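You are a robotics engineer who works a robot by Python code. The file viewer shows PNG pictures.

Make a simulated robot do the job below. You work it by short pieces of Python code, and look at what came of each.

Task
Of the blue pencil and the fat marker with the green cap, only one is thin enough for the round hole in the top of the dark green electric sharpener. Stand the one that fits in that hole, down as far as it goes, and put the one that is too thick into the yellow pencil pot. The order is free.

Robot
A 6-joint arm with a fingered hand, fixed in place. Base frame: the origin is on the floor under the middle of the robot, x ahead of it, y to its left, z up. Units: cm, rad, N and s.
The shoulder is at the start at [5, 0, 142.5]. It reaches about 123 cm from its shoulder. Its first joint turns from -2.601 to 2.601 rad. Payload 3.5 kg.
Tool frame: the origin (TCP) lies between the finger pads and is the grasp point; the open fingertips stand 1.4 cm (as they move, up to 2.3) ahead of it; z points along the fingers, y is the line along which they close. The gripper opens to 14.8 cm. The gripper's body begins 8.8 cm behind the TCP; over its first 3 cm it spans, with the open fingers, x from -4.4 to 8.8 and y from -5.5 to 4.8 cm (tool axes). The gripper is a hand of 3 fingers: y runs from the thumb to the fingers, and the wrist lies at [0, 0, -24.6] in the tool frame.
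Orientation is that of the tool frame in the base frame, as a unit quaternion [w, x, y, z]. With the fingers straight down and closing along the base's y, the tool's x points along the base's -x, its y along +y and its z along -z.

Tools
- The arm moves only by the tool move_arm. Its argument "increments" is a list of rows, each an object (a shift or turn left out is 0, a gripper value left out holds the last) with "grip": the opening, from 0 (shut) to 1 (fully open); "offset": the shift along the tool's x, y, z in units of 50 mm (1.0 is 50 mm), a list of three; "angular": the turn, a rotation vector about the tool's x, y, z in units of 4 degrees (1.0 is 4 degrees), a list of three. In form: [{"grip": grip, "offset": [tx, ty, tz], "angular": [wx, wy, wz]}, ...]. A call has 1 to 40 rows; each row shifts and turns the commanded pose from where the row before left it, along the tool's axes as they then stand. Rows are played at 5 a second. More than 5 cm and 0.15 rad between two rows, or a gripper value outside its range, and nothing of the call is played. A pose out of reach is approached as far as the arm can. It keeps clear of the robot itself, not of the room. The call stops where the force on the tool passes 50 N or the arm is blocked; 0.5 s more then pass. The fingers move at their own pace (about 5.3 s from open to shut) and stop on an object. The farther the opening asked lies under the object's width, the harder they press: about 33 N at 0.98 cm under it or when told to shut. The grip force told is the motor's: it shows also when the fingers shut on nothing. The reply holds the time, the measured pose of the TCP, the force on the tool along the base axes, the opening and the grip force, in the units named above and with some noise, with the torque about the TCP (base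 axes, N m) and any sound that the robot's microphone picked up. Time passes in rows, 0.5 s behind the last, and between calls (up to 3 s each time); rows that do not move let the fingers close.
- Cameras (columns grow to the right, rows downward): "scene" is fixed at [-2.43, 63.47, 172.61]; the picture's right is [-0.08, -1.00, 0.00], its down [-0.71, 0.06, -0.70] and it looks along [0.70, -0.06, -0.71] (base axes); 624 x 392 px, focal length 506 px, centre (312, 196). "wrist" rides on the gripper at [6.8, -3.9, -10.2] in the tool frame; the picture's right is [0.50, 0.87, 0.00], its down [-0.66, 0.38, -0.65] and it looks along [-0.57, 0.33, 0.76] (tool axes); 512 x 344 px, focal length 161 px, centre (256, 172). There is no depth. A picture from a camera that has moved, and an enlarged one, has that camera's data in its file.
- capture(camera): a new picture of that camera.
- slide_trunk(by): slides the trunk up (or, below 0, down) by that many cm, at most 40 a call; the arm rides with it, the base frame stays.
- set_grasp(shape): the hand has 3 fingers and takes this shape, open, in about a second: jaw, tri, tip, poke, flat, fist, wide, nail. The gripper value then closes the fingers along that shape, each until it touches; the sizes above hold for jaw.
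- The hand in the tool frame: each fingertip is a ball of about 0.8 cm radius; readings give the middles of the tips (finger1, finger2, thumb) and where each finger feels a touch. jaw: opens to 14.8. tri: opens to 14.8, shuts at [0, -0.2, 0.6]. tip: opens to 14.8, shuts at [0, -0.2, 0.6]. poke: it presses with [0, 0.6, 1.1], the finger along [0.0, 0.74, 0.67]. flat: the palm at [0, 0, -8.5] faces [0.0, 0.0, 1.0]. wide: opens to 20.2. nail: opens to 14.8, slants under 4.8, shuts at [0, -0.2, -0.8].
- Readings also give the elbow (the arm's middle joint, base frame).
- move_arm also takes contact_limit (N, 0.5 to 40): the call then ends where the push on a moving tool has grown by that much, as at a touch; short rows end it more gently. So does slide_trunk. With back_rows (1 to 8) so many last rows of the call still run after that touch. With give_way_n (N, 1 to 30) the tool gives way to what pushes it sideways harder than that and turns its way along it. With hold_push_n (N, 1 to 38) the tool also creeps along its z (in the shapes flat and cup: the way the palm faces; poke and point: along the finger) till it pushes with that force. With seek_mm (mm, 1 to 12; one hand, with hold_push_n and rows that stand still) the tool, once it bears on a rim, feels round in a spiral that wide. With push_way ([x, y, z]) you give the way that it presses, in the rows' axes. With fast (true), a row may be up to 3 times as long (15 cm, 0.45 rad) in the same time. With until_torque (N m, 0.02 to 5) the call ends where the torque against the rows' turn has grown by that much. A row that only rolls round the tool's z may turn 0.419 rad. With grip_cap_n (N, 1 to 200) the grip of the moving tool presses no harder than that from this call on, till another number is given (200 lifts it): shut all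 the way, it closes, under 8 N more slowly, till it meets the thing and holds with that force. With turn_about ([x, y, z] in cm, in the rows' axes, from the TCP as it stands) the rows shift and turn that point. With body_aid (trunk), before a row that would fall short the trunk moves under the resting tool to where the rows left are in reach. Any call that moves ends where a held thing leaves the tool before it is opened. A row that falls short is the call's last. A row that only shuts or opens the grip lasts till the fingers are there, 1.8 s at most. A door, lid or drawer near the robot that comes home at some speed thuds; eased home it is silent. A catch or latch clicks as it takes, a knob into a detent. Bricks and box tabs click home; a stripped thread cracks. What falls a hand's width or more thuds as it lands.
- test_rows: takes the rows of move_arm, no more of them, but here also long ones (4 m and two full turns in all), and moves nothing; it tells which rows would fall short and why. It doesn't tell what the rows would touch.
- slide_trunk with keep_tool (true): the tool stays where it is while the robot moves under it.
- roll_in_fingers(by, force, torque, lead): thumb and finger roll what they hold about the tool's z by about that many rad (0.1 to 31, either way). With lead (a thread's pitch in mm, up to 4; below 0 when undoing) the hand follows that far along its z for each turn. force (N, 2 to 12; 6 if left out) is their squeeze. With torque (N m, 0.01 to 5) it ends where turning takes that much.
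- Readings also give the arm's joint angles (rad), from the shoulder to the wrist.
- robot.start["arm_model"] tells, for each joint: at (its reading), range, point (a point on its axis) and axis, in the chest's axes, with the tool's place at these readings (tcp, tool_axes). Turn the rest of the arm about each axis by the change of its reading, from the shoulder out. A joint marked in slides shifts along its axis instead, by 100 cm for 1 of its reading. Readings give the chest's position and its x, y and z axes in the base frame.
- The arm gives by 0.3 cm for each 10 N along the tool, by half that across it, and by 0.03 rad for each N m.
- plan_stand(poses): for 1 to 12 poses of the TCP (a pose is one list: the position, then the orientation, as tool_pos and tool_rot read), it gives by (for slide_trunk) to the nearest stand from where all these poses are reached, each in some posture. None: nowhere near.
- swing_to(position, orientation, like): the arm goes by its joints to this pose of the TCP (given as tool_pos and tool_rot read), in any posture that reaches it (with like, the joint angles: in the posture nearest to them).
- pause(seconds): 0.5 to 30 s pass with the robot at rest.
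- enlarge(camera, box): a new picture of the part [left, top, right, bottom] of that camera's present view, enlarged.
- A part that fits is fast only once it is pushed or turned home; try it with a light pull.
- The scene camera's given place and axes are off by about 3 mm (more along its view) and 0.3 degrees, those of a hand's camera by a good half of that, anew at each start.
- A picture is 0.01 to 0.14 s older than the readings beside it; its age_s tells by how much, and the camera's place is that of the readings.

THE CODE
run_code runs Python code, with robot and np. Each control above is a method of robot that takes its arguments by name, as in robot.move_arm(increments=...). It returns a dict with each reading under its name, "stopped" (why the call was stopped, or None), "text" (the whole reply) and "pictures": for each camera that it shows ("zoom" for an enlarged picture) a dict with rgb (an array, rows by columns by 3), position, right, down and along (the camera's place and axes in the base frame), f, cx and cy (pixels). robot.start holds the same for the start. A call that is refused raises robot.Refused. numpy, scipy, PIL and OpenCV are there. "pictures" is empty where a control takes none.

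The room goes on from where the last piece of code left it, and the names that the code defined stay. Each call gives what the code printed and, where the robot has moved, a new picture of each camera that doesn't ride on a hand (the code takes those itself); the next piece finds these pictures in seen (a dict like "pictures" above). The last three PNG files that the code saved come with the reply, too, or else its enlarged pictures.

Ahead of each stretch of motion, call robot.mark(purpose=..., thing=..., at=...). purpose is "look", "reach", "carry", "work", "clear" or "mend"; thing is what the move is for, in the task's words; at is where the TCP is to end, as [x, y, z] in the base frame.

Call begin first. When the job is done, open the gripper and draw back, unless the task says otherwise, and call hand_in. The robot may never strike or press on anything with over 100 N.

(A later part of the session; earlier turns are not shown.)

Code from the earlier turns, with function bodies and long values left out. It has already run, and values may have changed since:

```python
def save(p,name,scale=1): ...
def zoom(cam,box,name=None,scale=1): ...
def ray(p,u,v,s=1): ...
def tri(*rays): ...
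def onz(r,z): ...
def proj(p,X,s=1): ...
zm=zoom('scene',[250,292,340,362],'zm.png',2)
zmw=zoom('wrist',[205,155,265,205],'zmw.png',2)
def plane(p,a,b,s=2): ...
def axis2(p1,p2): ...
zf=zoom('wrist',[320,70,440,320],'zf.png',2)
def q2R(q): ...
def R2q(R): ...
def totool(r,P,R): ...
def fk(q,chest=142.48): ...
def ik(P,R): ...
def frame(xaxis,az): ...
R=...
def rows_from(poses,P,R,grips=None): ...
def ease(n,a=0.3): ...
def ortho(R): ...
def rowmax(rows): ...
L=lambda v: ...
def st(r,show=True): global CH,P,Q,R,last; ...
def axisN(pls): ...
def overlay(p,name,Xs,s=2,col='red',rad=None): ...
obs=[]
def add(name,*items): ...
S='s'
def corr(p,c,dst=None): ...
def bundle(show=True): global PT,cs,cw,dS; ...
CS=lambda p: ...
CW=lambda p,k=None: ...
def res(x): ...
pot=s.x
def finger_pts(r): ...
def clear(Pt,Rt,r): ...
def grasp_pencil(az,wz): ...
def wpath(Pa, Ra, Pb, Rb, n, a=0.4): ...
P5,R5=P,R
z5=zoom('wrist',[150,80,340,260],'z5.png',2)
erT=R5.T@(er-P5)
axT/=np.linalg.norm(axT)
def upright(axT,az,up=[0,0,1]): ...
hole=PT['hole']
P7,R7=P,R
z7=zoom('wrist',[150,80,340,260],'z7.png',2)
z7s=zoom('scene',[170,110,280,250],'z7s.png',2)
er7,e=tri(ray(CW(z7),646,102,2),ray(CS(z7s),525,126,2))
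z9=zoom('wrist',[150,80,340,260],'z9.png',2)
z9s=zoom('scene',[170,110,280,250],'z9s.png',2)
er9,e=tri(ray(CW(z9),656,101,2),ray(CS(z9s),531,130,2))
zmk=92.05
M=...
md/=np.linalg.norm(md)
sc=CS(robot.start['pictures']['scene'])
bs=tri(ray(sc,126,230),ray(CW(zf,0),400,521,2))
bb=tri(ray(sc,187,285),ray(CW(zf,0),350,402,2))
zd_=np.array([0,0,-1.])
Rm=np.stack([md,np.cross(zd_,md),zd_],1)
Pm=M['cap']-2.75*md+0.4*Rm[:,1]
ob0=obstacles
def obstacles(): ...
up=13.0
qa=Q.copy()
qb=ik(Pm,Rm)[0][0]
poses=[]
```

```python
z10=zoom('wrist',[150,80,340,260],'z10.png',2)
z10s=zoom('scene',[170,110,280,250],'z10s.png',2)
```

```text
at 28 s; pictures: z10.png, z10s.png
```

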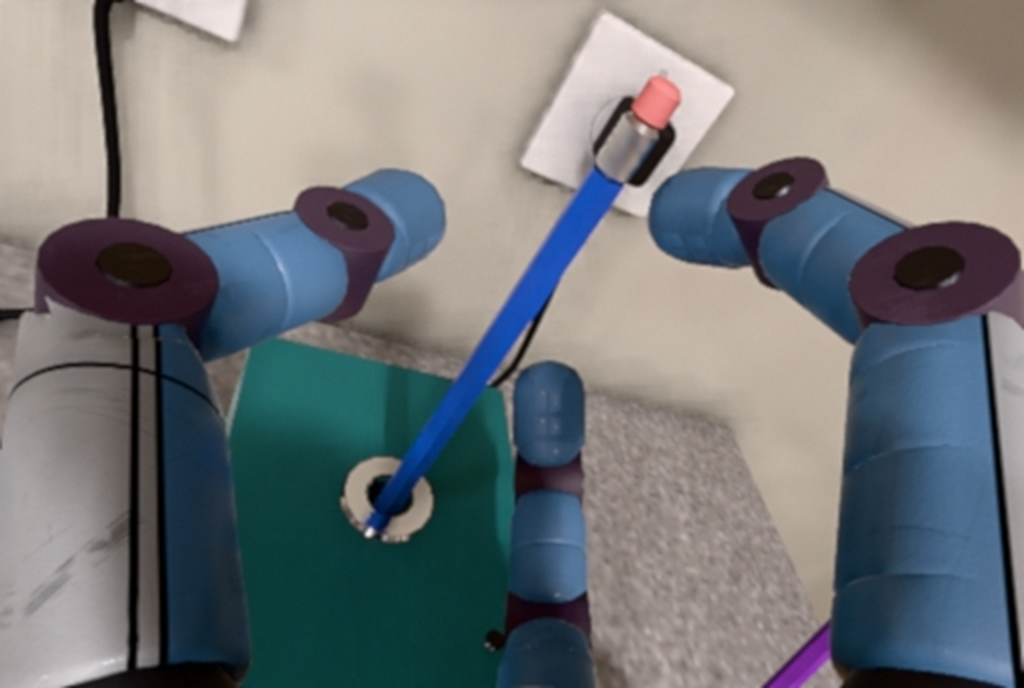

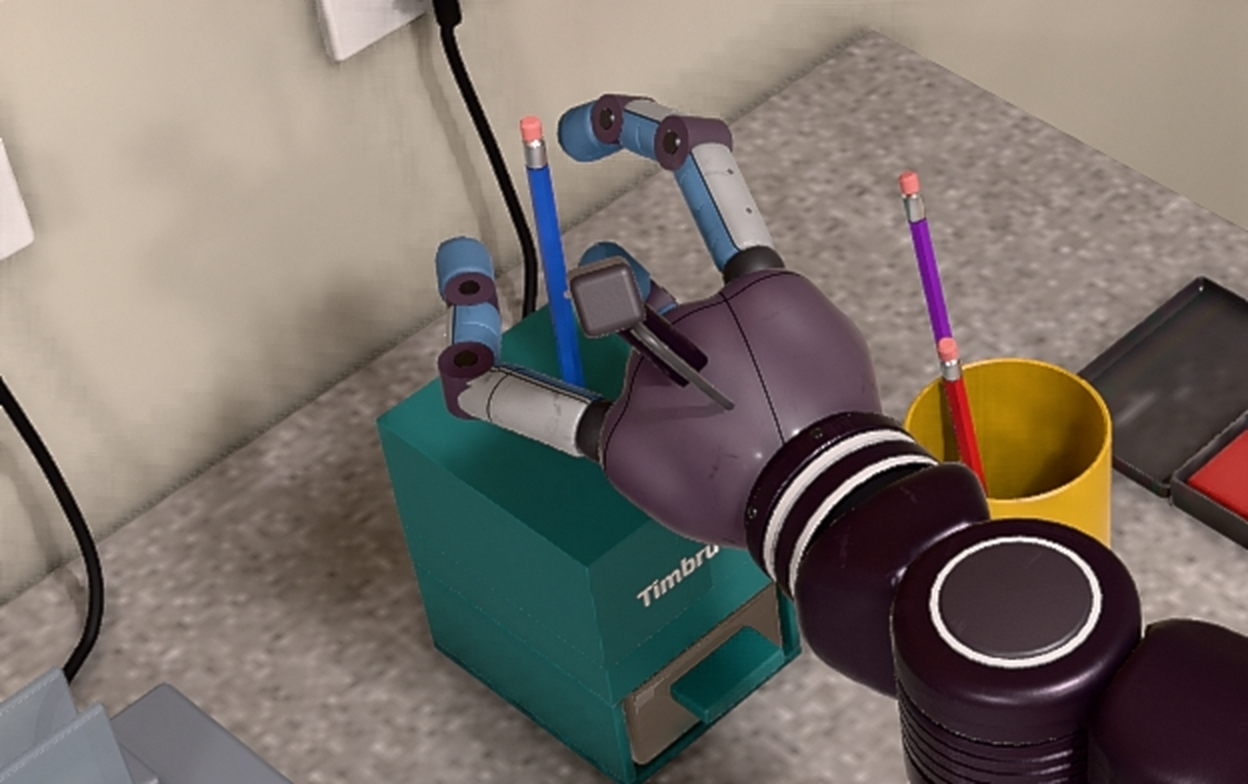

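```python
robot.mark(purpose='clear',thing='blue pencil',at=L(P+[0,0,up]))
st(robot.slide_trunk(by=up))
qa=Q.copy();poses=[]
for s in ease(26):
    p,r=fk(qa+(qb-qa)*s,CH);poses.append((p,ortho(r)))
Pc,Rc=fk(qa,CH);Rc=ortho(Rc)
grips=np.r_[[0.33]*6,[0.24]*20]
rows=rows_from(poses,Pc,Rc,grips);print(rowmax(rows),Pc-P)
t=robot.test_rows(increments=rows)['text'];print(t)
z11s=zoom('scene',[170,100,280,250],'z11s.png',2)
if t.startswith('every') and rowmax(rows)[1]<0.15 and rowmax(rows)[0]<5:
    robot.mark(purpose='reach',thing='fat marker with the green cap',at=L(poses[-1][0]))
    st(robot.move_arm(increments=rows));P12,R12=P,R
    z12=zoom('wrist',[170,60,340,220],'z12.png',2)
```

```text
stopped: None
clock: 30.4
tool_pos: [68.84, 75.65, 124.99]
tool_rot: [-0.212, 0.674, 0.202, 0.678]
wrist_force: [-0.4, 0.0, 0.0]
wrist_torque: [0.01, 0.02, -0.03]
width: 4.9
finger_force: 0.0
shape: jaw
fingertips: [[2.87, 1.67, 0.66], [-2.8, 1.67, 0.55], [0.01, -3.13, 0.54]]
joint angles: [-0.956, 0.0, 0.164, 0.152, 1.548, 0.361, 0.035]
elbow: [42.78, 53.57, 124.79]
trunk travel left (down, up): [-76.3, 20.7]
chest position: [0.07, -0.01, 124.83]
chest axes: [[1.0, 0.0, 0.0], [0.0, 1.0, -0.0003], [0.0, 0.0003, 1.0]]
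(np.float64(2.6935171378373046), np.float64(0.1278082988080674)) [ 0.114 -0.145  0.05 ]
every row is in reach
fingertips at the last pose, as now bent (base frame): [[50.4, 67.0, 99.6], [46.4, 63.0, 99.6], [45.0, 68.4, 99.6]]
stopped: None
clock: 35.9
tool_pos: [47.24, 66.1, 100.33]
tool_rot: [0.002, 0.923, 0.384, 0.001]
wrist_force: [-0.5, -0.3, 0.5]
wrist_torque: [0.02, 0.0, -0.02]
width: 3.48
finger_force: 0.1
shape: jaw
fingertips: [[2.17, 1.32, 0.61], [-2.17, 1.35, 0.53], [0.04, -2.65, 0.62]]
joint angles: [-1.004, 0.0, 0.176, 0.168, -0.003, -1.571, 1.785]
elbow: [41.79, 57.69, 124.77]
joints allow a turn about the tool's z of: [1.222, -4.712]
trunk travel left (down, up): [-76.3, 20.7]
chest position: [0.06, -0.02, 124.87]
chest axes: [[1.0, 0.0, 0.0001], [0.0, 1.0, -0.0001], [-0.0001, 0.0001, 1.0]]
at 36 s; pictures: scene, z11s.png, z12.png
```

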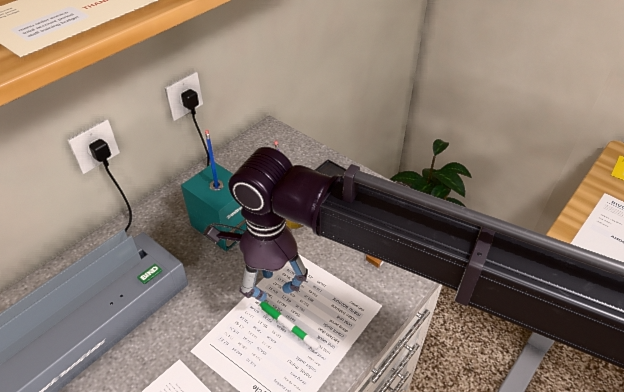

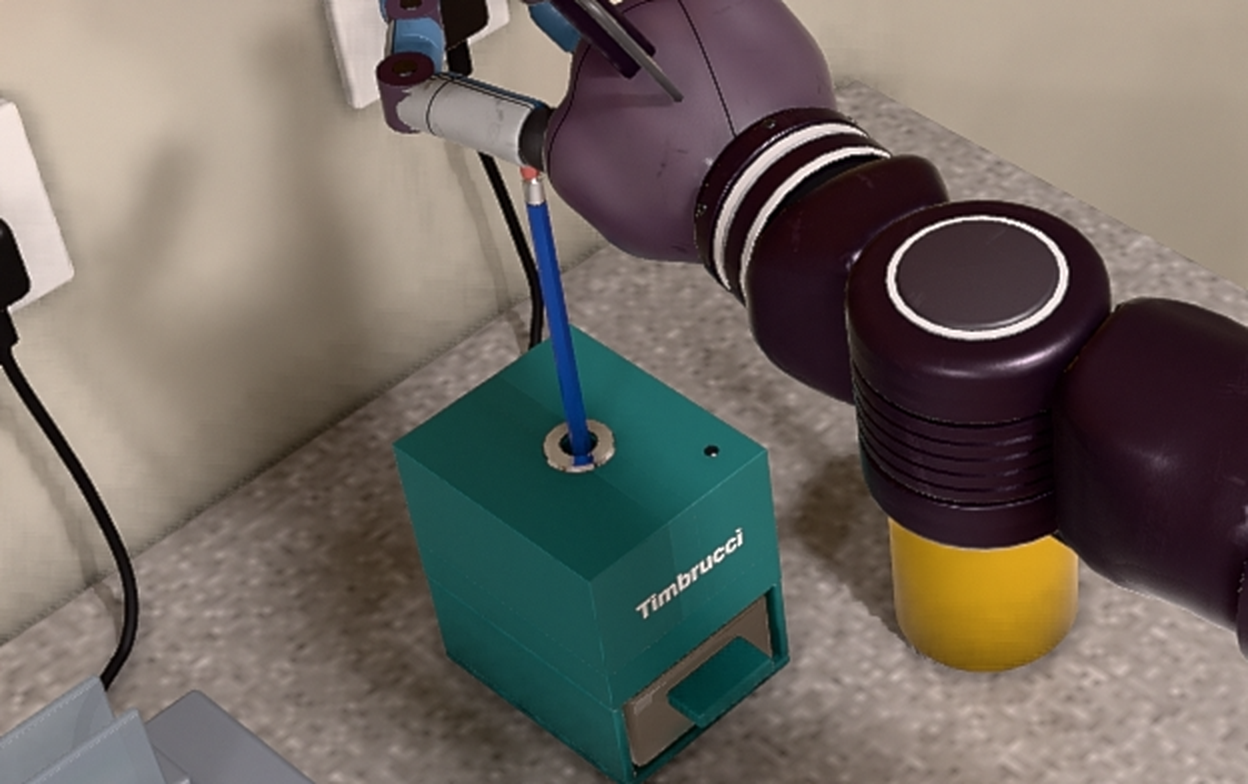

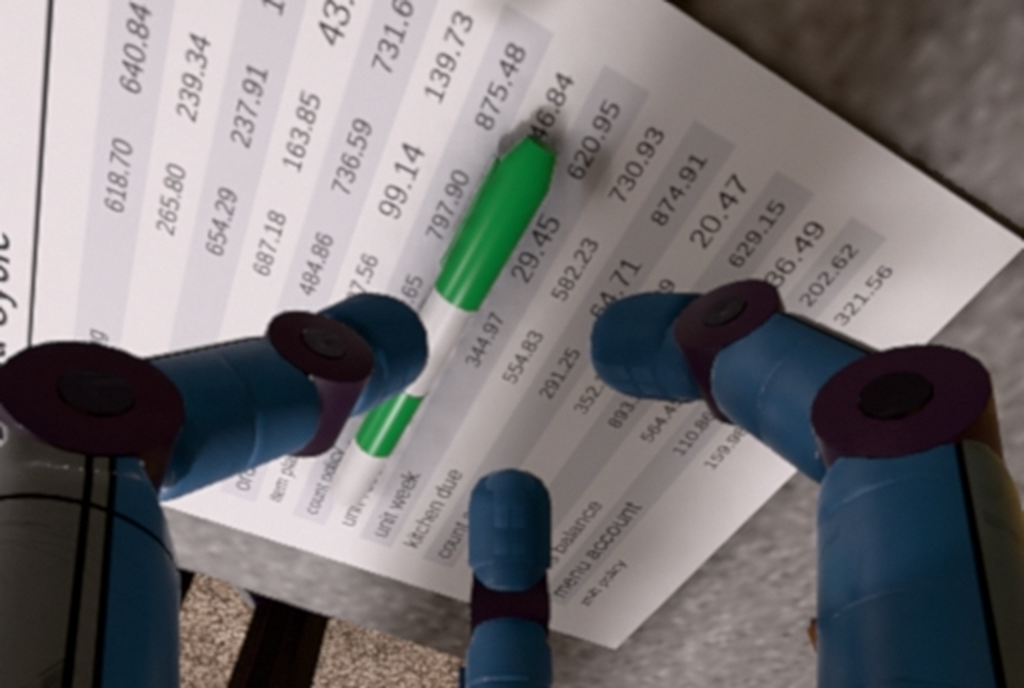

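```python
add('paper_c',(z12,12,1026,247))
add('t582',(zm,S,476,133),(zmw,0,428,528),(z12,12,575,270))
add('t344',(zm,S,579,297),(z12,12,484,337))
add('t554',(zm,S,630,238),(zmw,0,414,434),(z12,12,523,356))
add('t875',(zm,S,170,198),(zmw,0,667,567),(z12,12,501,87))
add('strip',(zm,S,121,121),(z12,12,506,5))
bundle()
for nm,a,b in(('cap',(246,122),(543,143)),('capedge',(456,288),(455,299)),('band2',(744,512),(373,450))):
    X,e=tri(ray(CS(zm),*a,2),ray(CW(z12,12),*b,2));print(nm,X,e,R.T@(X-P))
```

```text
cs [ 0.065  0.273 -0.203] [-0.096  0.011 -0.103] cw [0.08  0.206 0.148] [-0.196 -0.02   0.033]
{0: array([-0.004,  0.007,  0.015,  0.001, -0.   , -0.   ]), 1: array([ 0.014, -0.008,  0.017, -0.001, -0.   , -0.001]), 2: array([-0.04 ,  0.084, -0.007,  0.001,  0.001,  0.002]), 3: array([ 0.001, -0.015, -0.008,  0.   , -0.   ,  0.   ]), 12: array([ 0.039, -0.056, -0.013, -0.   , -0.   ,  0.   ])}
b_er [ 71.577  56.14  108.433] [[-0.0, -0.0], [-1.0, -0.0], [0.0, 0.0], [1.0, 0.0]]
b_fer [ 71.4   56.43 107.11] [[0.0, 2.0], [-2.0, 1.0], [0.0, -1.0], [-1.0, -0.0], [0.0, 0.0]]
bot_fl [62.25  75.485 91.169] [[-0.0, -0.0], [-1.0, -1.0], [-0.0, -0.0]]
bot_fr [68.403 69.311 91.182] [[0.0, -0.0], [0.0, -0.0]]
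butt [39.202 58.834 92.112] [[-1.0, 1.0], [-1.0, 1.0]]
hole [ 69.216  76.232 103.376] [[-0.0, 1.0], [-0.0, 0.0], [0.0, -0.0]]
led [ 68.541  71.281 103.242] [[1.0, -1.0], [1.0, -1.0], [-0.0, 0.0]]
lid_far [87.779 52.065 91.851] [[-1.0, -1.0], [3.0, 3.0], [-1.0, 0.0], [-0.0, -1.0]]
lid_left [80.598 59.681 91.623] [[2.0, 0.0], [-1.0, -0.0]]
p_er [ 74.992  64.157 108.453] [[-0.0, -1.0], [-0.0, 0.0], [-0.0, 1.0], [0.0, 0.0], [-0.0, -0.0]]
p_fer [ 74.675  63.949 107.121] [[1.0, 1.0], [0.0, -1.0], [-1.0, -2.0], [1.0, -1.0], [-0.0, 0.0]]
pad_c [70.425 49.593 91.109] [[0.0, -0.0], [0.0, 0.0]]
paper_c [61.081 62.181 91.657] [[2.0, 1.0], [1.0, 2.0], [0.0, -1.0]]
r_er [ 66.265  63.156 108.457] [[-0.0, 0.0], [-1.0, 1.0], [-0.0, 0.0]]
red_far [81.787 47.002 92.579] [[-0.0, 0.0], [0.0, 0.0]]
strip [48.535 70.725 92.933] [[-16.0, 2.0], [5.0, 37.0]]
t344 [45.634 63.196 91.379] [[0.0, -0.0], [-0.0, -0.0]]
t554 [46.63  62.294 91.435] [[1.0, -1.0], [1.0, 0.0], [-0.0, -1.0]]
t582 [48.779 64.698 91.594] [[2.0, -4.0], [41.0, -3.0], [-1.0, 0.0]]
t875 [47.975 69.748 91.424] [[3.0, 0.0], [-1.0, 1.0], [-2.0, -3.0]]
top_bl [ 69.971  83.223 103.13 ] [[0.0, -2.0], [-1.0, 1.0]]
top_br [ 76.231  76.954 103.137] [[0.0, -0.0], [-0.0, 0.0]]
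top_fl [ 62.26   75.515 103.154] [[-1.0, 0.0], [-1.0, -1.0], [0.0, -1.0]]
top_fr [ 68.546  69.246 103.149] [[-1.0, 1.0], [-1.0, 1.0], [-0.0, 0.0]]
cap [48.709 68.452 92.412] [0.02, 0.02] [ 2.701 -0.652  7.916]
capedge [45.369 65.125 92.396] [0.03, 0.03] [-2.012 -0.675  7.93 ]
band2 [41.068 60.777 92.465] [0.08, 0.08] [-8.129 -0.661  7.86 ]
at 36 s; pictures: none, as the robot has not moved
```

```python
obs=[o for o in obs if o[0] not in('strip','t582','butt','paper_c')]
bundle(False);print(cs,cw,{k:PT[k] for k in('t344','t554','t875','hole','r_er','p_er')})
for nm,a,b in(('cap',(246,122),(543,143)),('capedge',(456,288),(455,299))):
    X,e=tri(ray(CS(zm),*a,2),ray(CW(z12,12),*b,2));print(nm,X,e,R.T@(X-P))
dz=92.95-P[2]
robot.mark(purpose='reach',thing='fat marker with the green cap',at=L(P+[0,0,dz]))
st(robot.slide_trunk(by=float(dz),contact_limit=3));P13,R13=P,R
z13=zoom('wrist',[170,90,340,250],'z13.png',2)
z13s=zoom('scene',[230,262,340,362],'z13s.png',2)
```

```text
[ 0.097  0.328 -0.192 -0.001  0.    -0.001] [ 0.065  0.204 -0.037 -0.003  0.     0.001] {'t344': array([45.627, 63.182, 91.322]), 't554': array([46.627, 62.277, 91.391]), 't875': array([47.993, 69.767, 91.352]), 'hole': array([ 69.067,  76.165, 103.484]), 'r_er': array([ 66.104,  63.107, 108.562]), 'p_er': array([ 74.818,  64.106, 108.558])}
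cap [48.733 68.473 92.285] [0.03, 0.03] [ 2.734 -0.65   8.043]
capedge [45.35  65.132 92.336] [0.0, 0.0] [-2.021 -0.693  7.991]
stopped: None
clock: 40.9
tool_pos: [47.18, 66.2, 92.85]
tool_rot: [0.002, 0.923, 0.384, 0.001]
wrist_force: [0.7, -0.8, 1.6]
wrist_torque: [-0.06, -0.02, -0.01]
width: 3.49
finger_force: 0.0
shape: jaw
fingertips: [[2.17, 1.32, 0.61], [-2.17, 1.35, 0.53], [0.04, -2.65, 0.62]]
touch: [-, [-2.19, 1.09, 1.54], -]
joint angles: [-1.004, 0.0, 0.178, 0.168, -0.003, -1.571, 1.785]
elbow: [41.91, 57.8, 117.52]
trunk travel left (down, up): [-69.0, 28.0]
chest position: [-0.08, 0.0, 117.42]
chest axes: [[1.0, 0.0, 0.0001], [0.0, 1.0, 0.0], [-0.0001, 0.0, 1.0]]
at 41 s; pictures: scene, z13.png, z13s.png
```

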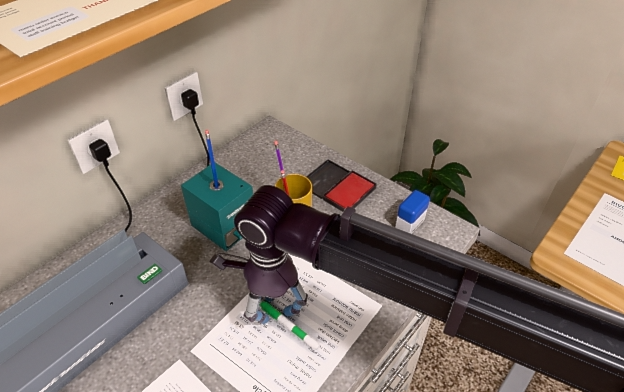

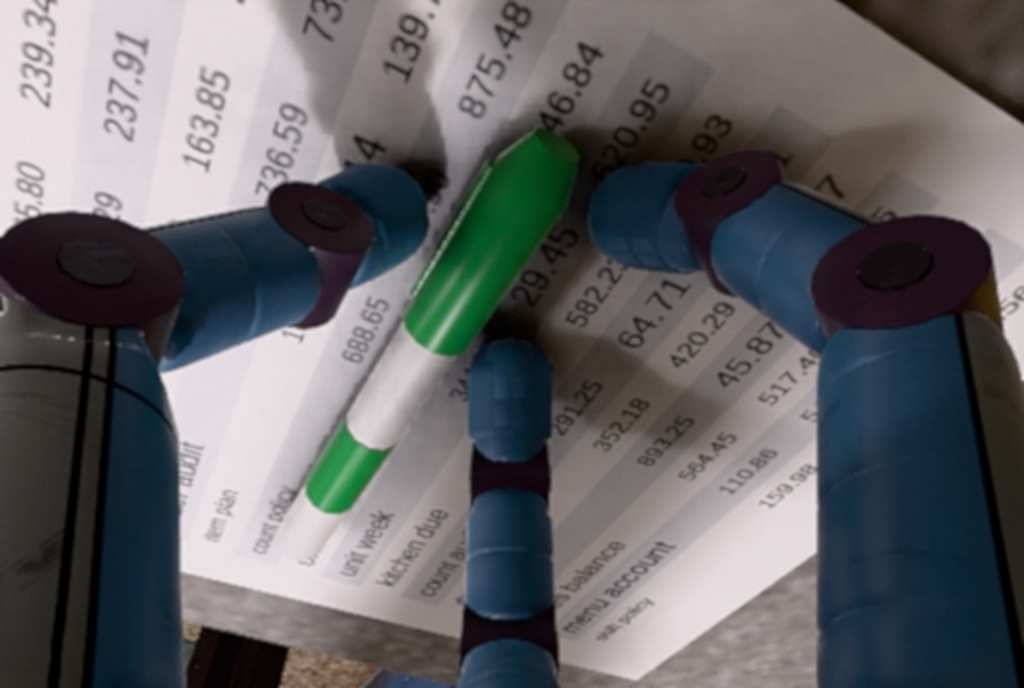

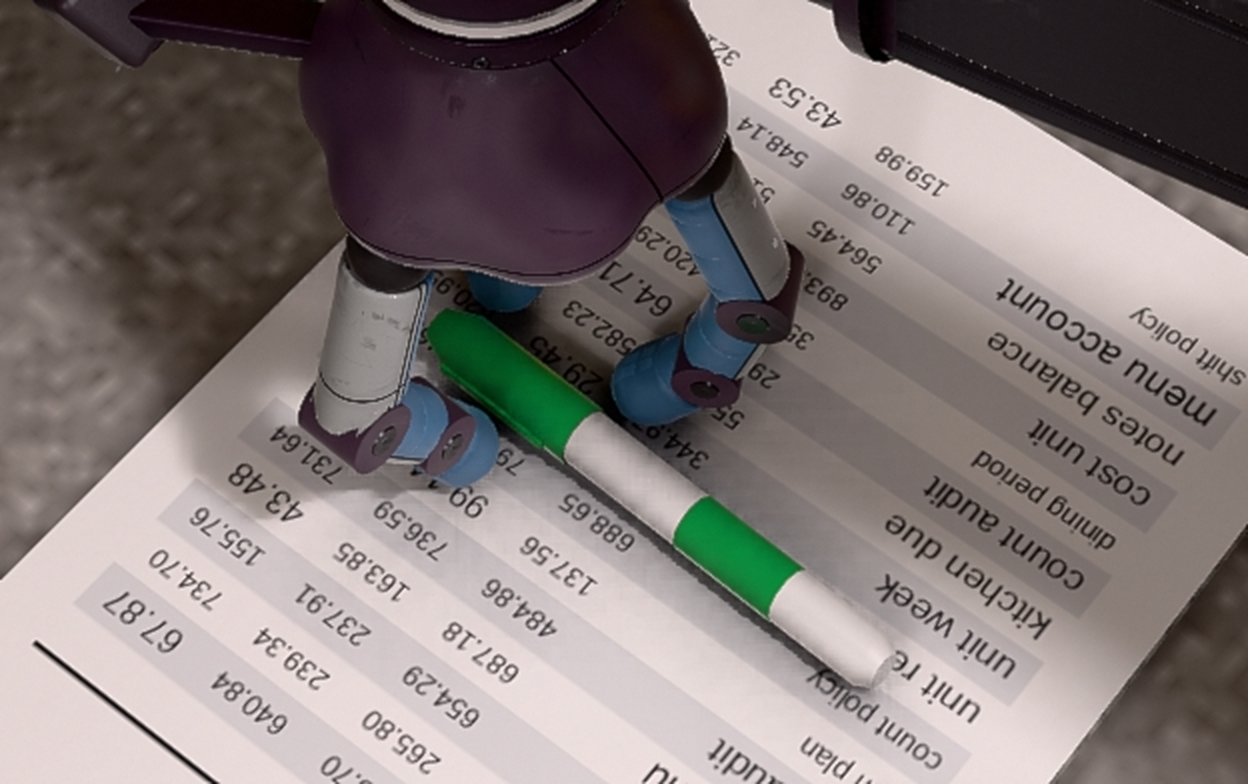

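```python
robot.mark(purpose='reach',thing='fat marker with the green cap',at=L(P))
st(robot.move_arm(increments=[{'grip':0.0}]*3,grip_cap_n=14));P14,R14=P,R
z14=zoom('wrist',[170,90,340,250],'z14.png',2)
z14s=zoom('scene',[230,262,340,362],'z14s.png',2)
```

```text
stopped: None
clock: 42.9
tool_pos: [47.19, 66.22, 92.85]
tool_rot: [0.002, 0.923, 0.384, 0.001]
wrist_force: [0.1, 1.1, 1.6]
mean force: [0.31, -0.29, 2.94]
wrist_torque: [0.0, 0.03, 0.01]
width: 1.9
finger_force: 14.2
shape: jaw
fingertips: [[0.5, 0.69, 0.24], [-0.71, 0.79, 0.14], [0.01, -1.87, 0.64]]
touch: [[0.36, 0.41, 0.37], [-0.55, 0.38, 0.48], [0.03, -1.3, 0.64]]
joint angles: [-1.004, 0.0, 0.178, 0.168, -0.003, -1.571, 1.785]
elbow: [41.91, 57.8, 117.52]
joints allow a turn about the tool's z of: [1.222, -4.712]
trunk travel left (down, up): [-69.0, 28.0]
chest position: [-0.07, 0.01, 117.42]
chest axes: [[1.0, 0.0001, 0.0001], [-0.0001, 1.0, -0.0001], [-0.0001, 0.0001, 1.0]]
at 43 s; pictures: scene, z14.png, z14s.png
```

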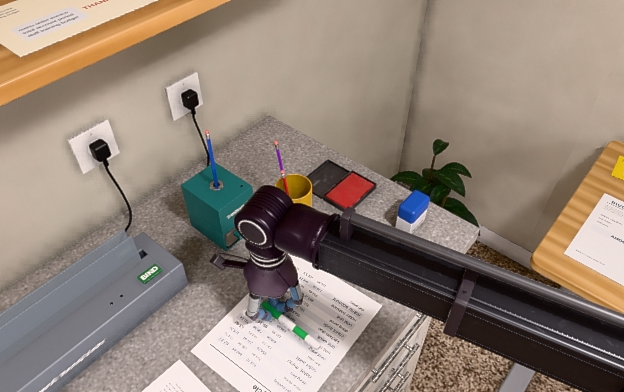

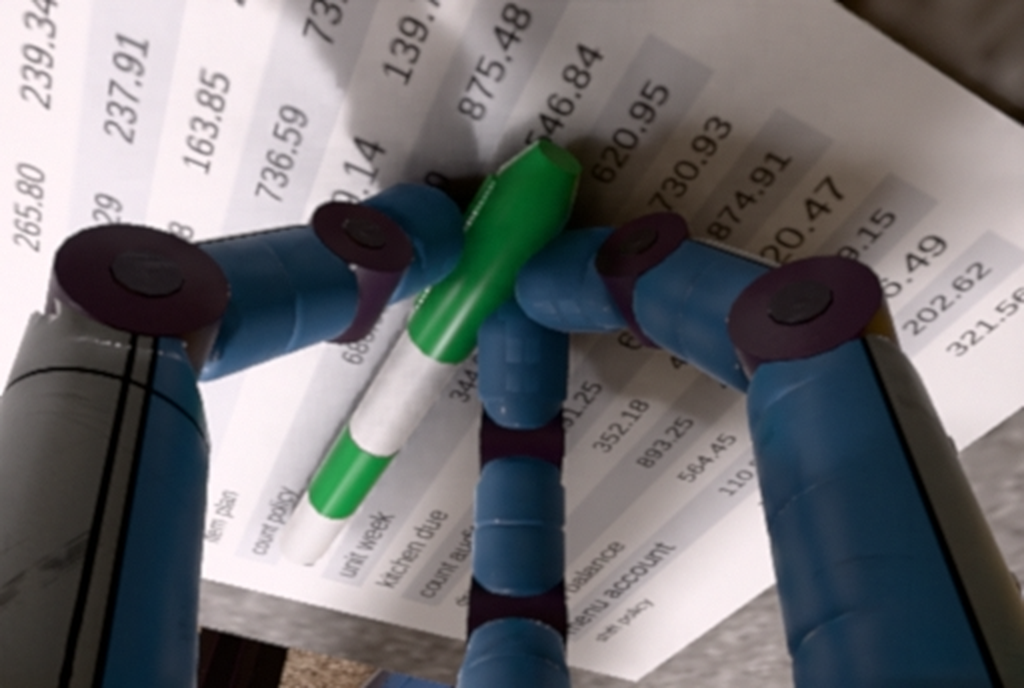

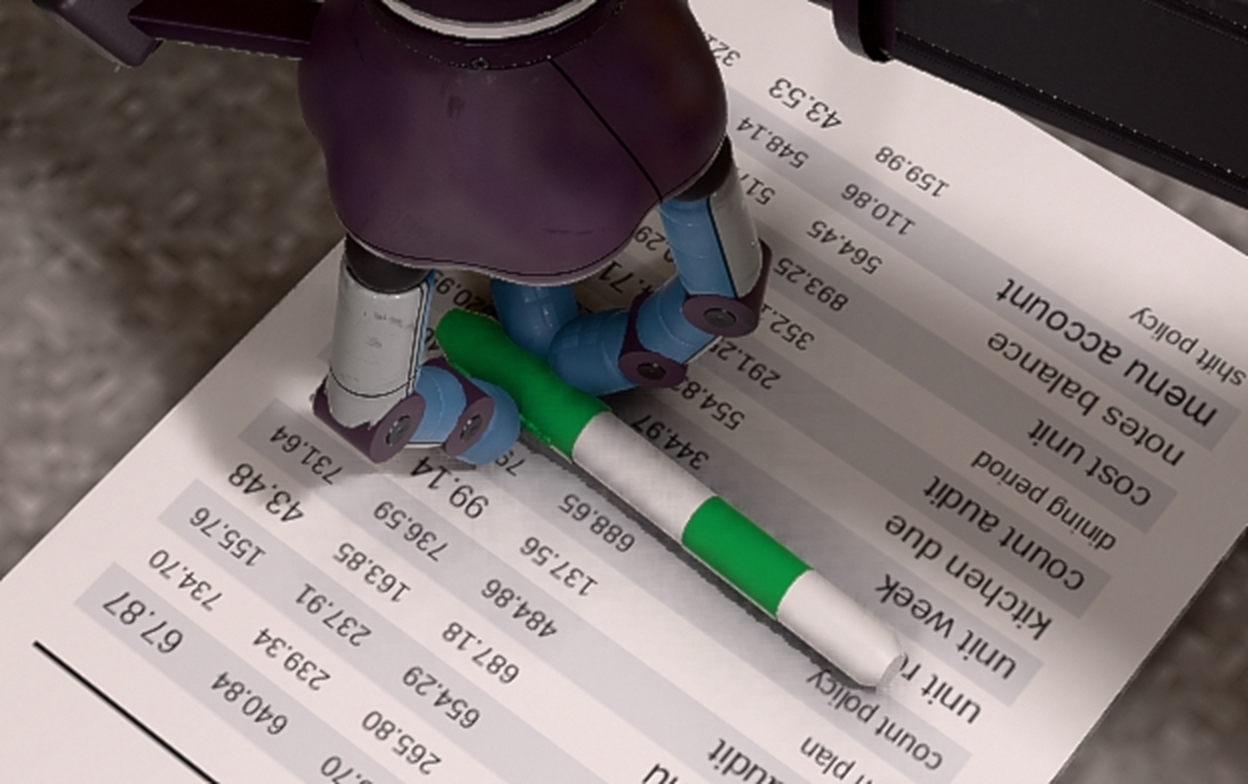

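```python
robot.mark(purpose='carry',thing='fat marker with the green cap',at=L(P+[0,0,4.5]))
st(robot.slide_trunk(by=4.5));P15,R15=P,R
z15=zoom('wrist',[170,90,340,250],'z15.png',2)
z15s=zoom('scene',[230,252,340,352],'z15s.png',2)
```

```text
stopped: None
clock: 44.1
tool_pos: [47.13, 65.99, 97.49]
tool_rot: [0.002, 0.923, 0.384, 0.001]
wrist_force: [0.2, -0.2, 0.2]
wrist_torque: [0.03, 0.0, 0.01]
width: 1.9
finger_force: 13.7
shape: jaw
fingertips: [[0.45, 0.84, 0.36], [-0.71, 0.77, 0.22], [0.01, -1.87, 0.64]]
touch: [[0.38, 0.46, 0.43], [-0.54, 0.42, 0.57], [-0.01, -1.35, 0.58]]
joint angles: [-1.004, 0.0, 0.178, 0.168, -0.003, -1.571, 1.785]
elbow: [41.68, 57.54, 122.01]
trunk travel left (down, up): [-73.5, 23.5]
chest position: [-0.07, -0.03, 121.97]
chest axes: [[1.0, 0.0, 0.0], [0.0, 1.0, -0.0002], [0.0, 0.0002, 1.0]]
at 44 s; pictures: scene, z15.png, z15s.png
```

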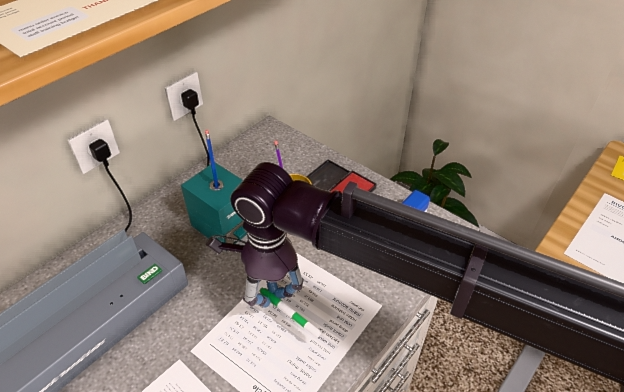

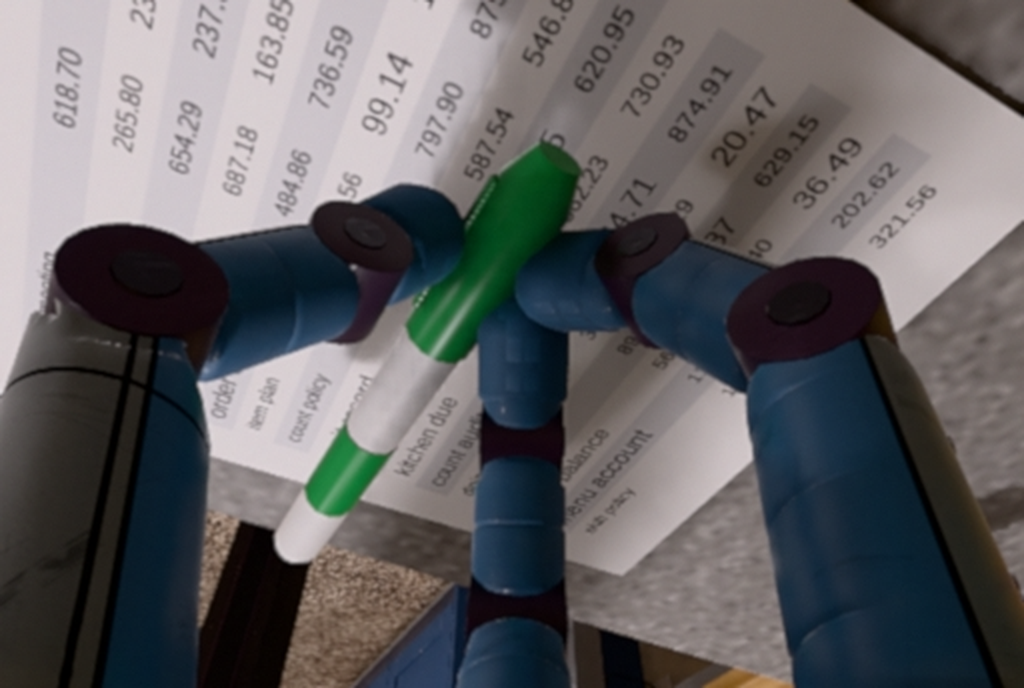

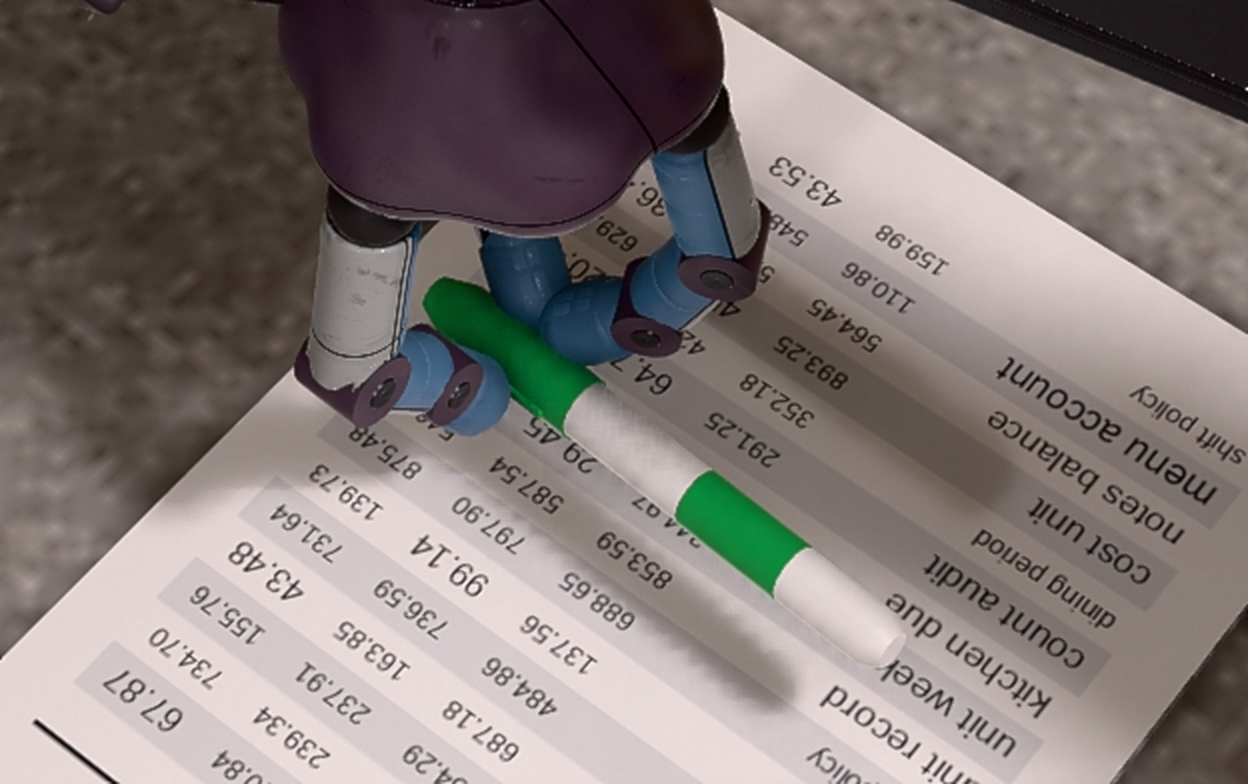

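```python
MT={}
for nm,a,b in(('cap',(436,292),(561,159)),('capedge',(582,407),(439,340)),('band2',(792,571),(329,500)),('butt',(892,650),(290,550))):
    X,e=tri(ray(CS(z15s),*a,2),ray(CW(z15),*b,2));MT[nm]=R.T@(X-P);print(nm,X,e,MT[nm])
mT=MT['cap']-MT['band2'];mT/=np.linalg.norm(mT);buttT=MT['cap']-13.6*mT;print(mT,buttT)
OB=obstacles()
def mclear(p,r,lo=0):
    pts_=np.array([p+r@(buttT+mT*k) for k in np.linspace(0.3,13.3,27)])
    return {k:round(float(np.linalg.norm(pts_[:,None]-X[None],axis=2).min()-rr-0.73),2) for k,(X,rr) in OB.items()},pts_[:,2].min()-0.73
def clear(Pt,Rt,r):
    H=finger_pts(r);Hw=Pt+H[:,:3]@Rt.T
    return {k:round(float((np.linalg.norm(Hw[:,None]-X[None],axis=2)-H[:,3:4]-rr).min()),2) for k,(X,rr) in OB.items()}
def place(az,laz,lean,rb,zb=91.75):
    u=np.array([np.cos(np.radians(laz)),np.sin(np.radians(laz)),0]);upv=u*np.sin(np.radians(lean))+[0,0,np.cos(np.radians(lean))]
    Rp=upright(mT,az,upv);b=np.r_[pot[:2],zb]+rb*u;return b-Rp@buttT,Rp
for az in(20,26,32):
  for laz in(-70,-85,-100):
    for lean,rb in((8,1.2),(10,1.0)):
        Pp,Rp=place(az,laz,lean,rb);c=clear(Pp,Rp,1.3);c2=clear(Pp,Rp,2.8);m=mclear(Pp,Rp)[0];q,W=ik(Pp,Rp)
        print(az,laz,lean,Pp,'pot',c['pot'],c2['pot'],'red',c2['red'],'stamp',c2['stamp'],'m',m['red'],m['purple'],m['pot'],'Wz',round(W[2],1),q[1][4:])
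```

```text
cap [48.798 68.227 96.54 ] [0.06, 0.06] [ 2.763 -0.398  0.95 ]
capedge [45.466 65.016 96.634] [0.03, 0.03] [-1.864 -0.497  0.853]
band2 [40.993 60.688 96.698] [0.03, 0.03] [-8.087 -0.62   0.787]
butt [38.945 58.76  96.653] [0.08, 0.08] [-10.898  -0.713   0.83 ]
[1.    0.02  0.015] [-10.833  -0.676   0.746]
20 -70 8 [ 71.007  57.801 102.413] pot -0.51 -0.31 red -0.47 stamp 3.93 m 1.08 0.78 0.66 Wz 102.0 [1.54  0.509 0.145]
20 -70 10 [ 71.066  57.64  102.339] pot -0.44 -0.18 red -0.28 stamp 3.78 m 0.91 0.64 0.55 Wz 102.0 [1.54  0.508 0.18 ]
20 -85 8 [ 70.32   57.649 102.383] pot -0.39 -0.32 red -0.27 stamp 3.5 m 0.93 0.97 0.65 Wz 101.1 [1.467 0.517 0.204]
20 -85 10 [ 70.336  57.478 102.3  ] pot -0.38 -0.19 red -0.07 stamp 3.27 m 0.77 0.81 0.54 Wz 100.8 [1.448 0.517 0.254]
20 -100 8 [ 69.617  57.68  102.358] pot -0.37 -0.37 red -0.24 stamp 3.29 m 0.74 1.12 0.65 Wz 100.3 [1.402 0.529 0.246]
20 -100 10 [ 69.59   57.512 102.27 ] pot -0.37 -0.25 red -0.05 stamp 3.03 m 0.59 0.95 0.54 Wz 99.8 [1.367 0.531 0.307]
26 -70 8 [ 71.089  57.732 102.4  ] pot -0.42 -0.28 red -0.01 stamp 2.27 m 1.08 0.78 0.66 Wz 101.7 [1.489 0.368 0.195]
26 -70 10 [ 71.147  57.572 102.322] pot -0.42 -0.16 red 0.16 stamp 2.06 m 0.91 0.64 0.55 Wz 101.5 [1.478 0.366 0.239]
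26 -85 8 [ 70.402  57.58  102.372] pot -0.37 -0.34 red 0.13 stamp 2.12 m 0.93 0.97 0.65 Wz 100.8 [1.393 0.378 0.275]
26 -85 10 [ 70.418  57.41  102.287] pot -0.36 -0.21 red 0.32 stamp 1.84 m 0.77 0.81 0.54 Wz 100.4 [1.359 0.379 0.34 ]
26 -100 8 [ 69.699  57.611 102.351] pot -0.38 -0.45 red 0.1 stamp 2.24 m 0.74 1.12 0.65 Wz 100.0 [1.314 0.392 0.331]
26 -100 10 [ 69.672  57.444 102.26 ] pot -0.38 -0.32 red 0.29 stamp 1.94 m 0.59 0.95 0.54 Wz 99.4 [1.261 0.396 0.408]
32 -70 8 [ 71.177  57.672 102.388] pot -0.42 -0.32 red 0.4 stamp 0.6 m 1.08 0.78 0.66 Wz 101.3 [1.373 0.226 0.309]
32 -70 10 [ 71.236  57.512 102.307] pot -0.36 -0.19 red 0.59 stamp 0.34 m 0.91 0.64 0.55 Wz 101.0 [1.339 0.226 0.376]
32 -85 8 [ 70.49   57.521 102.363] pot -0.38 -0.37 red 0.47 stamp 0.39 m 0.93 0.97 0.65 Wz 100.4 [1.235 0.24  0.431]
32 -85 10 [ 70.507  57.351 102.275] pot -0.38 -0.24 red 0.66 stamp 0.05 m 0.77 0.81 0.54 Wz 100.0 [1.17  0.245 0.525]
32 -100 8 [ 69.787  57.552 102.345] pot -0.35 -0.49 red 0.5 stamp 0.47 m 0.74 1.12 0.65 Wz 99.7 [1.133 0.258 0.508]
32 -100 10 [ 69.76   57.385 102.253] pot -0.36 -0.38 red 0.69 stamp 0.12 m 0.59 0.95 0.54 Wz 99.0 [1.049 0.268 0.615]
at 44 s; pictures: none, as the robot has not moved
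```

```python
eT=np.array([0,-1,0.]);nT=np.array([1,0,0.]);e1=np.array([0.866,0.5,0]);n1=np.array([0.5,-0.866,0])
for nm,uv,off,ee,nn in (('th j2',(147,270),1.0,eT,nT),('th j2 out',(55,262),1.0,eT,nT),('th j3',(364,233),0.9,eT,nT),('f1 j2',(798,302),1.0,e1,n1),('f1 j3',(634,238),0.9,e1,n1)):
    o,d=totool(ray(CW(z15),*uv,2),P15,R15); t=(off-o@nn)/(d@nn); x=o+t*d; print(nm,x@ee,x[2])
for az,laz,lean,rb,zb in((26,-85,9,1.2,92.6),(28,-85,9,1.2,92.6),(28,-80,9,1.25,92.7),(29,-80,10,1.15,92.7)):
        Pp,Rp=place(az,laz,lean,rb,zb);c=clear(Pp,Rp,1.3);c2=clear(Pp,Rp,2.5);m=mclear(Pp,Rp)[0];q,W=ik(Pp,Rp)
        print(az,laz,lean,Pp,'pot',c['pot'],c2['pot'],'red',c2['red'],'stamp',c2['stamp'],'m',m['red'],m['purple'],m['pot'],'W',W,q[1][4:])
Pp,Rp=place(27,-80,9,1.25,92.7);qb=ik(Pp,Rp)[0][1];qa=Q.copy()
def carry(n=30):
    out=[]
    for s in np.clip(ease(n),0,1):
        w=np.full(7,s);w[:4]=1-(1-s)**1.6
        p,r=fk(qa+(qb-qa)*w,CH);out.append((p,ortho(r)))
    return out
poses=carry()
for p,r in poses[1::2]:
    c=clear(p,r,1.9);m,zl_=mclear(p,r);print(p,min(c.items(),key=lambda x:x[1]),min(m.items(),key=lambda x:x[1]),round(zl_,1))
Pc,Rc=fk(qa,CH);Rc=ortho(Rc);print(Pc-P)
rows=rows_from(poses,Pc,Rc);print(rowmax(rows));print(robot.test_rows(increments=rows)['text'])
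```

```text
th j2 5.176497998510852 -3.6558009712686257
th j2 out 5.94916026010962 -4.07808457488736
th j3 2.9891723973559223 -0.8883135996449827
f1 j2 4.574564187553478 -3.850044174752095
f1 j3 2.890172999227258 -0.9475442194165602
26 -85 9 [ 70.418  57.395 103.181] pot 0.16 -0.08 red 0.59 stamp 2.39 m 1.07 1.12 0.63 W [ 48.386  46.709 101.427] [1.376 0.377 0.308]
28 -85 9 [ 70.447  57.374 103.177] pot 0.17 -0.09 red 0.72 stamp 1.82 m 1.07 1.12 0.63 W [ 48.81   45.929 101.298] [1.333 0.331 0.349]
28 -80 9 [ 70.705  57.358 103.287] pot 0.26 0.01 red 0.76 stamp 1.91 m 1.19 1.11 0.59 W [ 49.047  45.904 101.724] [1.37  0.326 0.319]
29 -80 10 [ 70.735  57.264 103.241] pot 0.27 0.01 red 0.92 stamp 1.48 m 1.11 1.04 0.55 W [ 49.29   45.446 101.472] [1.327 0.303 0.377]
[47.327 66.624 97.432] ('sharp', 11.13) ('sharp', 14.27) 95.7
[47.526 67.718 97.638] ('sharp', 10.51) ('binder', 13.42) 95.2
[47.941 69.387 98.426] ('sharp', 9.5) ('binder', 11.53) 94.7
[ 48.707  71.278 100.119] ('sharp', 8.47) ('binder', 9.52) 94.8
[ 49.92   72.899 102.683] ('sharp', 8.14) ('binder', 8.57) 95.7
[ 51.593  73.911 105.842] ('sharp', 8.14) ('sharp', 9.67) 97.4
[ 53.719  74.148 109.351] ('sharp', 8.33) ('sharp', 9.61) 99.8
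[ 56.238  73.509 112.939] ('sharp', 8.71) ('sharp', 8.76) 102.6
[ 59.046  71.964 116.335] ('red', 7.39) ('sharp', 7.09) 105.5
[ 61.997  69.559 119.281] ('red', 6.16) ('sharp', 6.97) 108.2
[ 64.919  66.422 121.557] ('red', 6.56) ('red', 4.92) 110.5
[ 67.478  62.985 122.941] ('red', 8.26) ('red', 3.26) 111.9
[ 69.331  59.986 123.471] ('red', 10.11) ('red', 4.32) 112.5
[ 70.389  58.026 123.518] ('red', 11.37) ('red', 5.73) 112.5
[ 70.724  57.368 123.479] ('red', 11.79) ('purple', 6.09) 112.5
[ 0.137  0.26  -0.071]
(np.float64(2.4349293984600937), np.float64(0.10231263278133518))
every row is in reach
fingertips at the last pose, as now bent (base frame): [[71.3, 56.5, 123.8], [71.2, 56.7, 122.7], [70.4, 59.0, 123.7]]
at 44 s; pictures: scene
```

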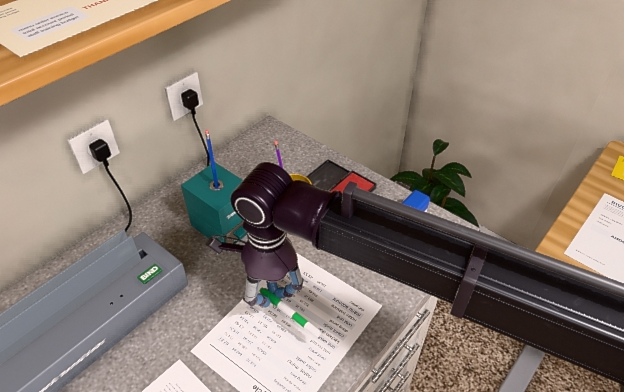

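```python
robot.mark(purpose='carry',thing='fat marker with the green cap',at=L(poses[-1][0]))
st(robot.move_arm(increments=rows));P16,R16=P,R
z16=zoom('wrist',[150,90,340,270],'z16.png',2)
z16s=zoom('scene',[252,70,372,230],'z16s.png',2)
```

```text
stopped: None
clock: 50.5
tool_pos: [70.65, 57.17, 123.43]
tool_rot: [-0.215, 0.676, 0.113, 0.696]
wrist_force: [0.4, -0.2, -0.9]
wrist_torque: [0.01, 0.02, -0.01]
width: 1.9
finger_force: 14.4
shape: jaw
fingertips: [[0.54, 0.72, 0.36], [-0.71, 0.77, 0.22], [0.01, -1.87, 0.64]]
touch: [[0.34, 0.4, 0.46], [-0.51, 0.37, 0.49], [-0.07, -1.25, 0.58]]
joint angles: [-0.812, 0.0, 0.103, 0.094, 1.395, 0.351, 0.298]
elbow: [41.92, 38.97, 122.03]
joints allow a turn about the tool's z of: [2.618, -3.316]
trunk travel left (down, up): [-73.5, 23.5]
chest position: [0.05, -0.03, 121.97]
chest axes: [[1.0, 0.0, 0.0], [0.0, 1.0, -0.0001], [0.0, 0.0001, 1.0]]
at 50 s; pictures: scene, z16.png, z16s.png
```

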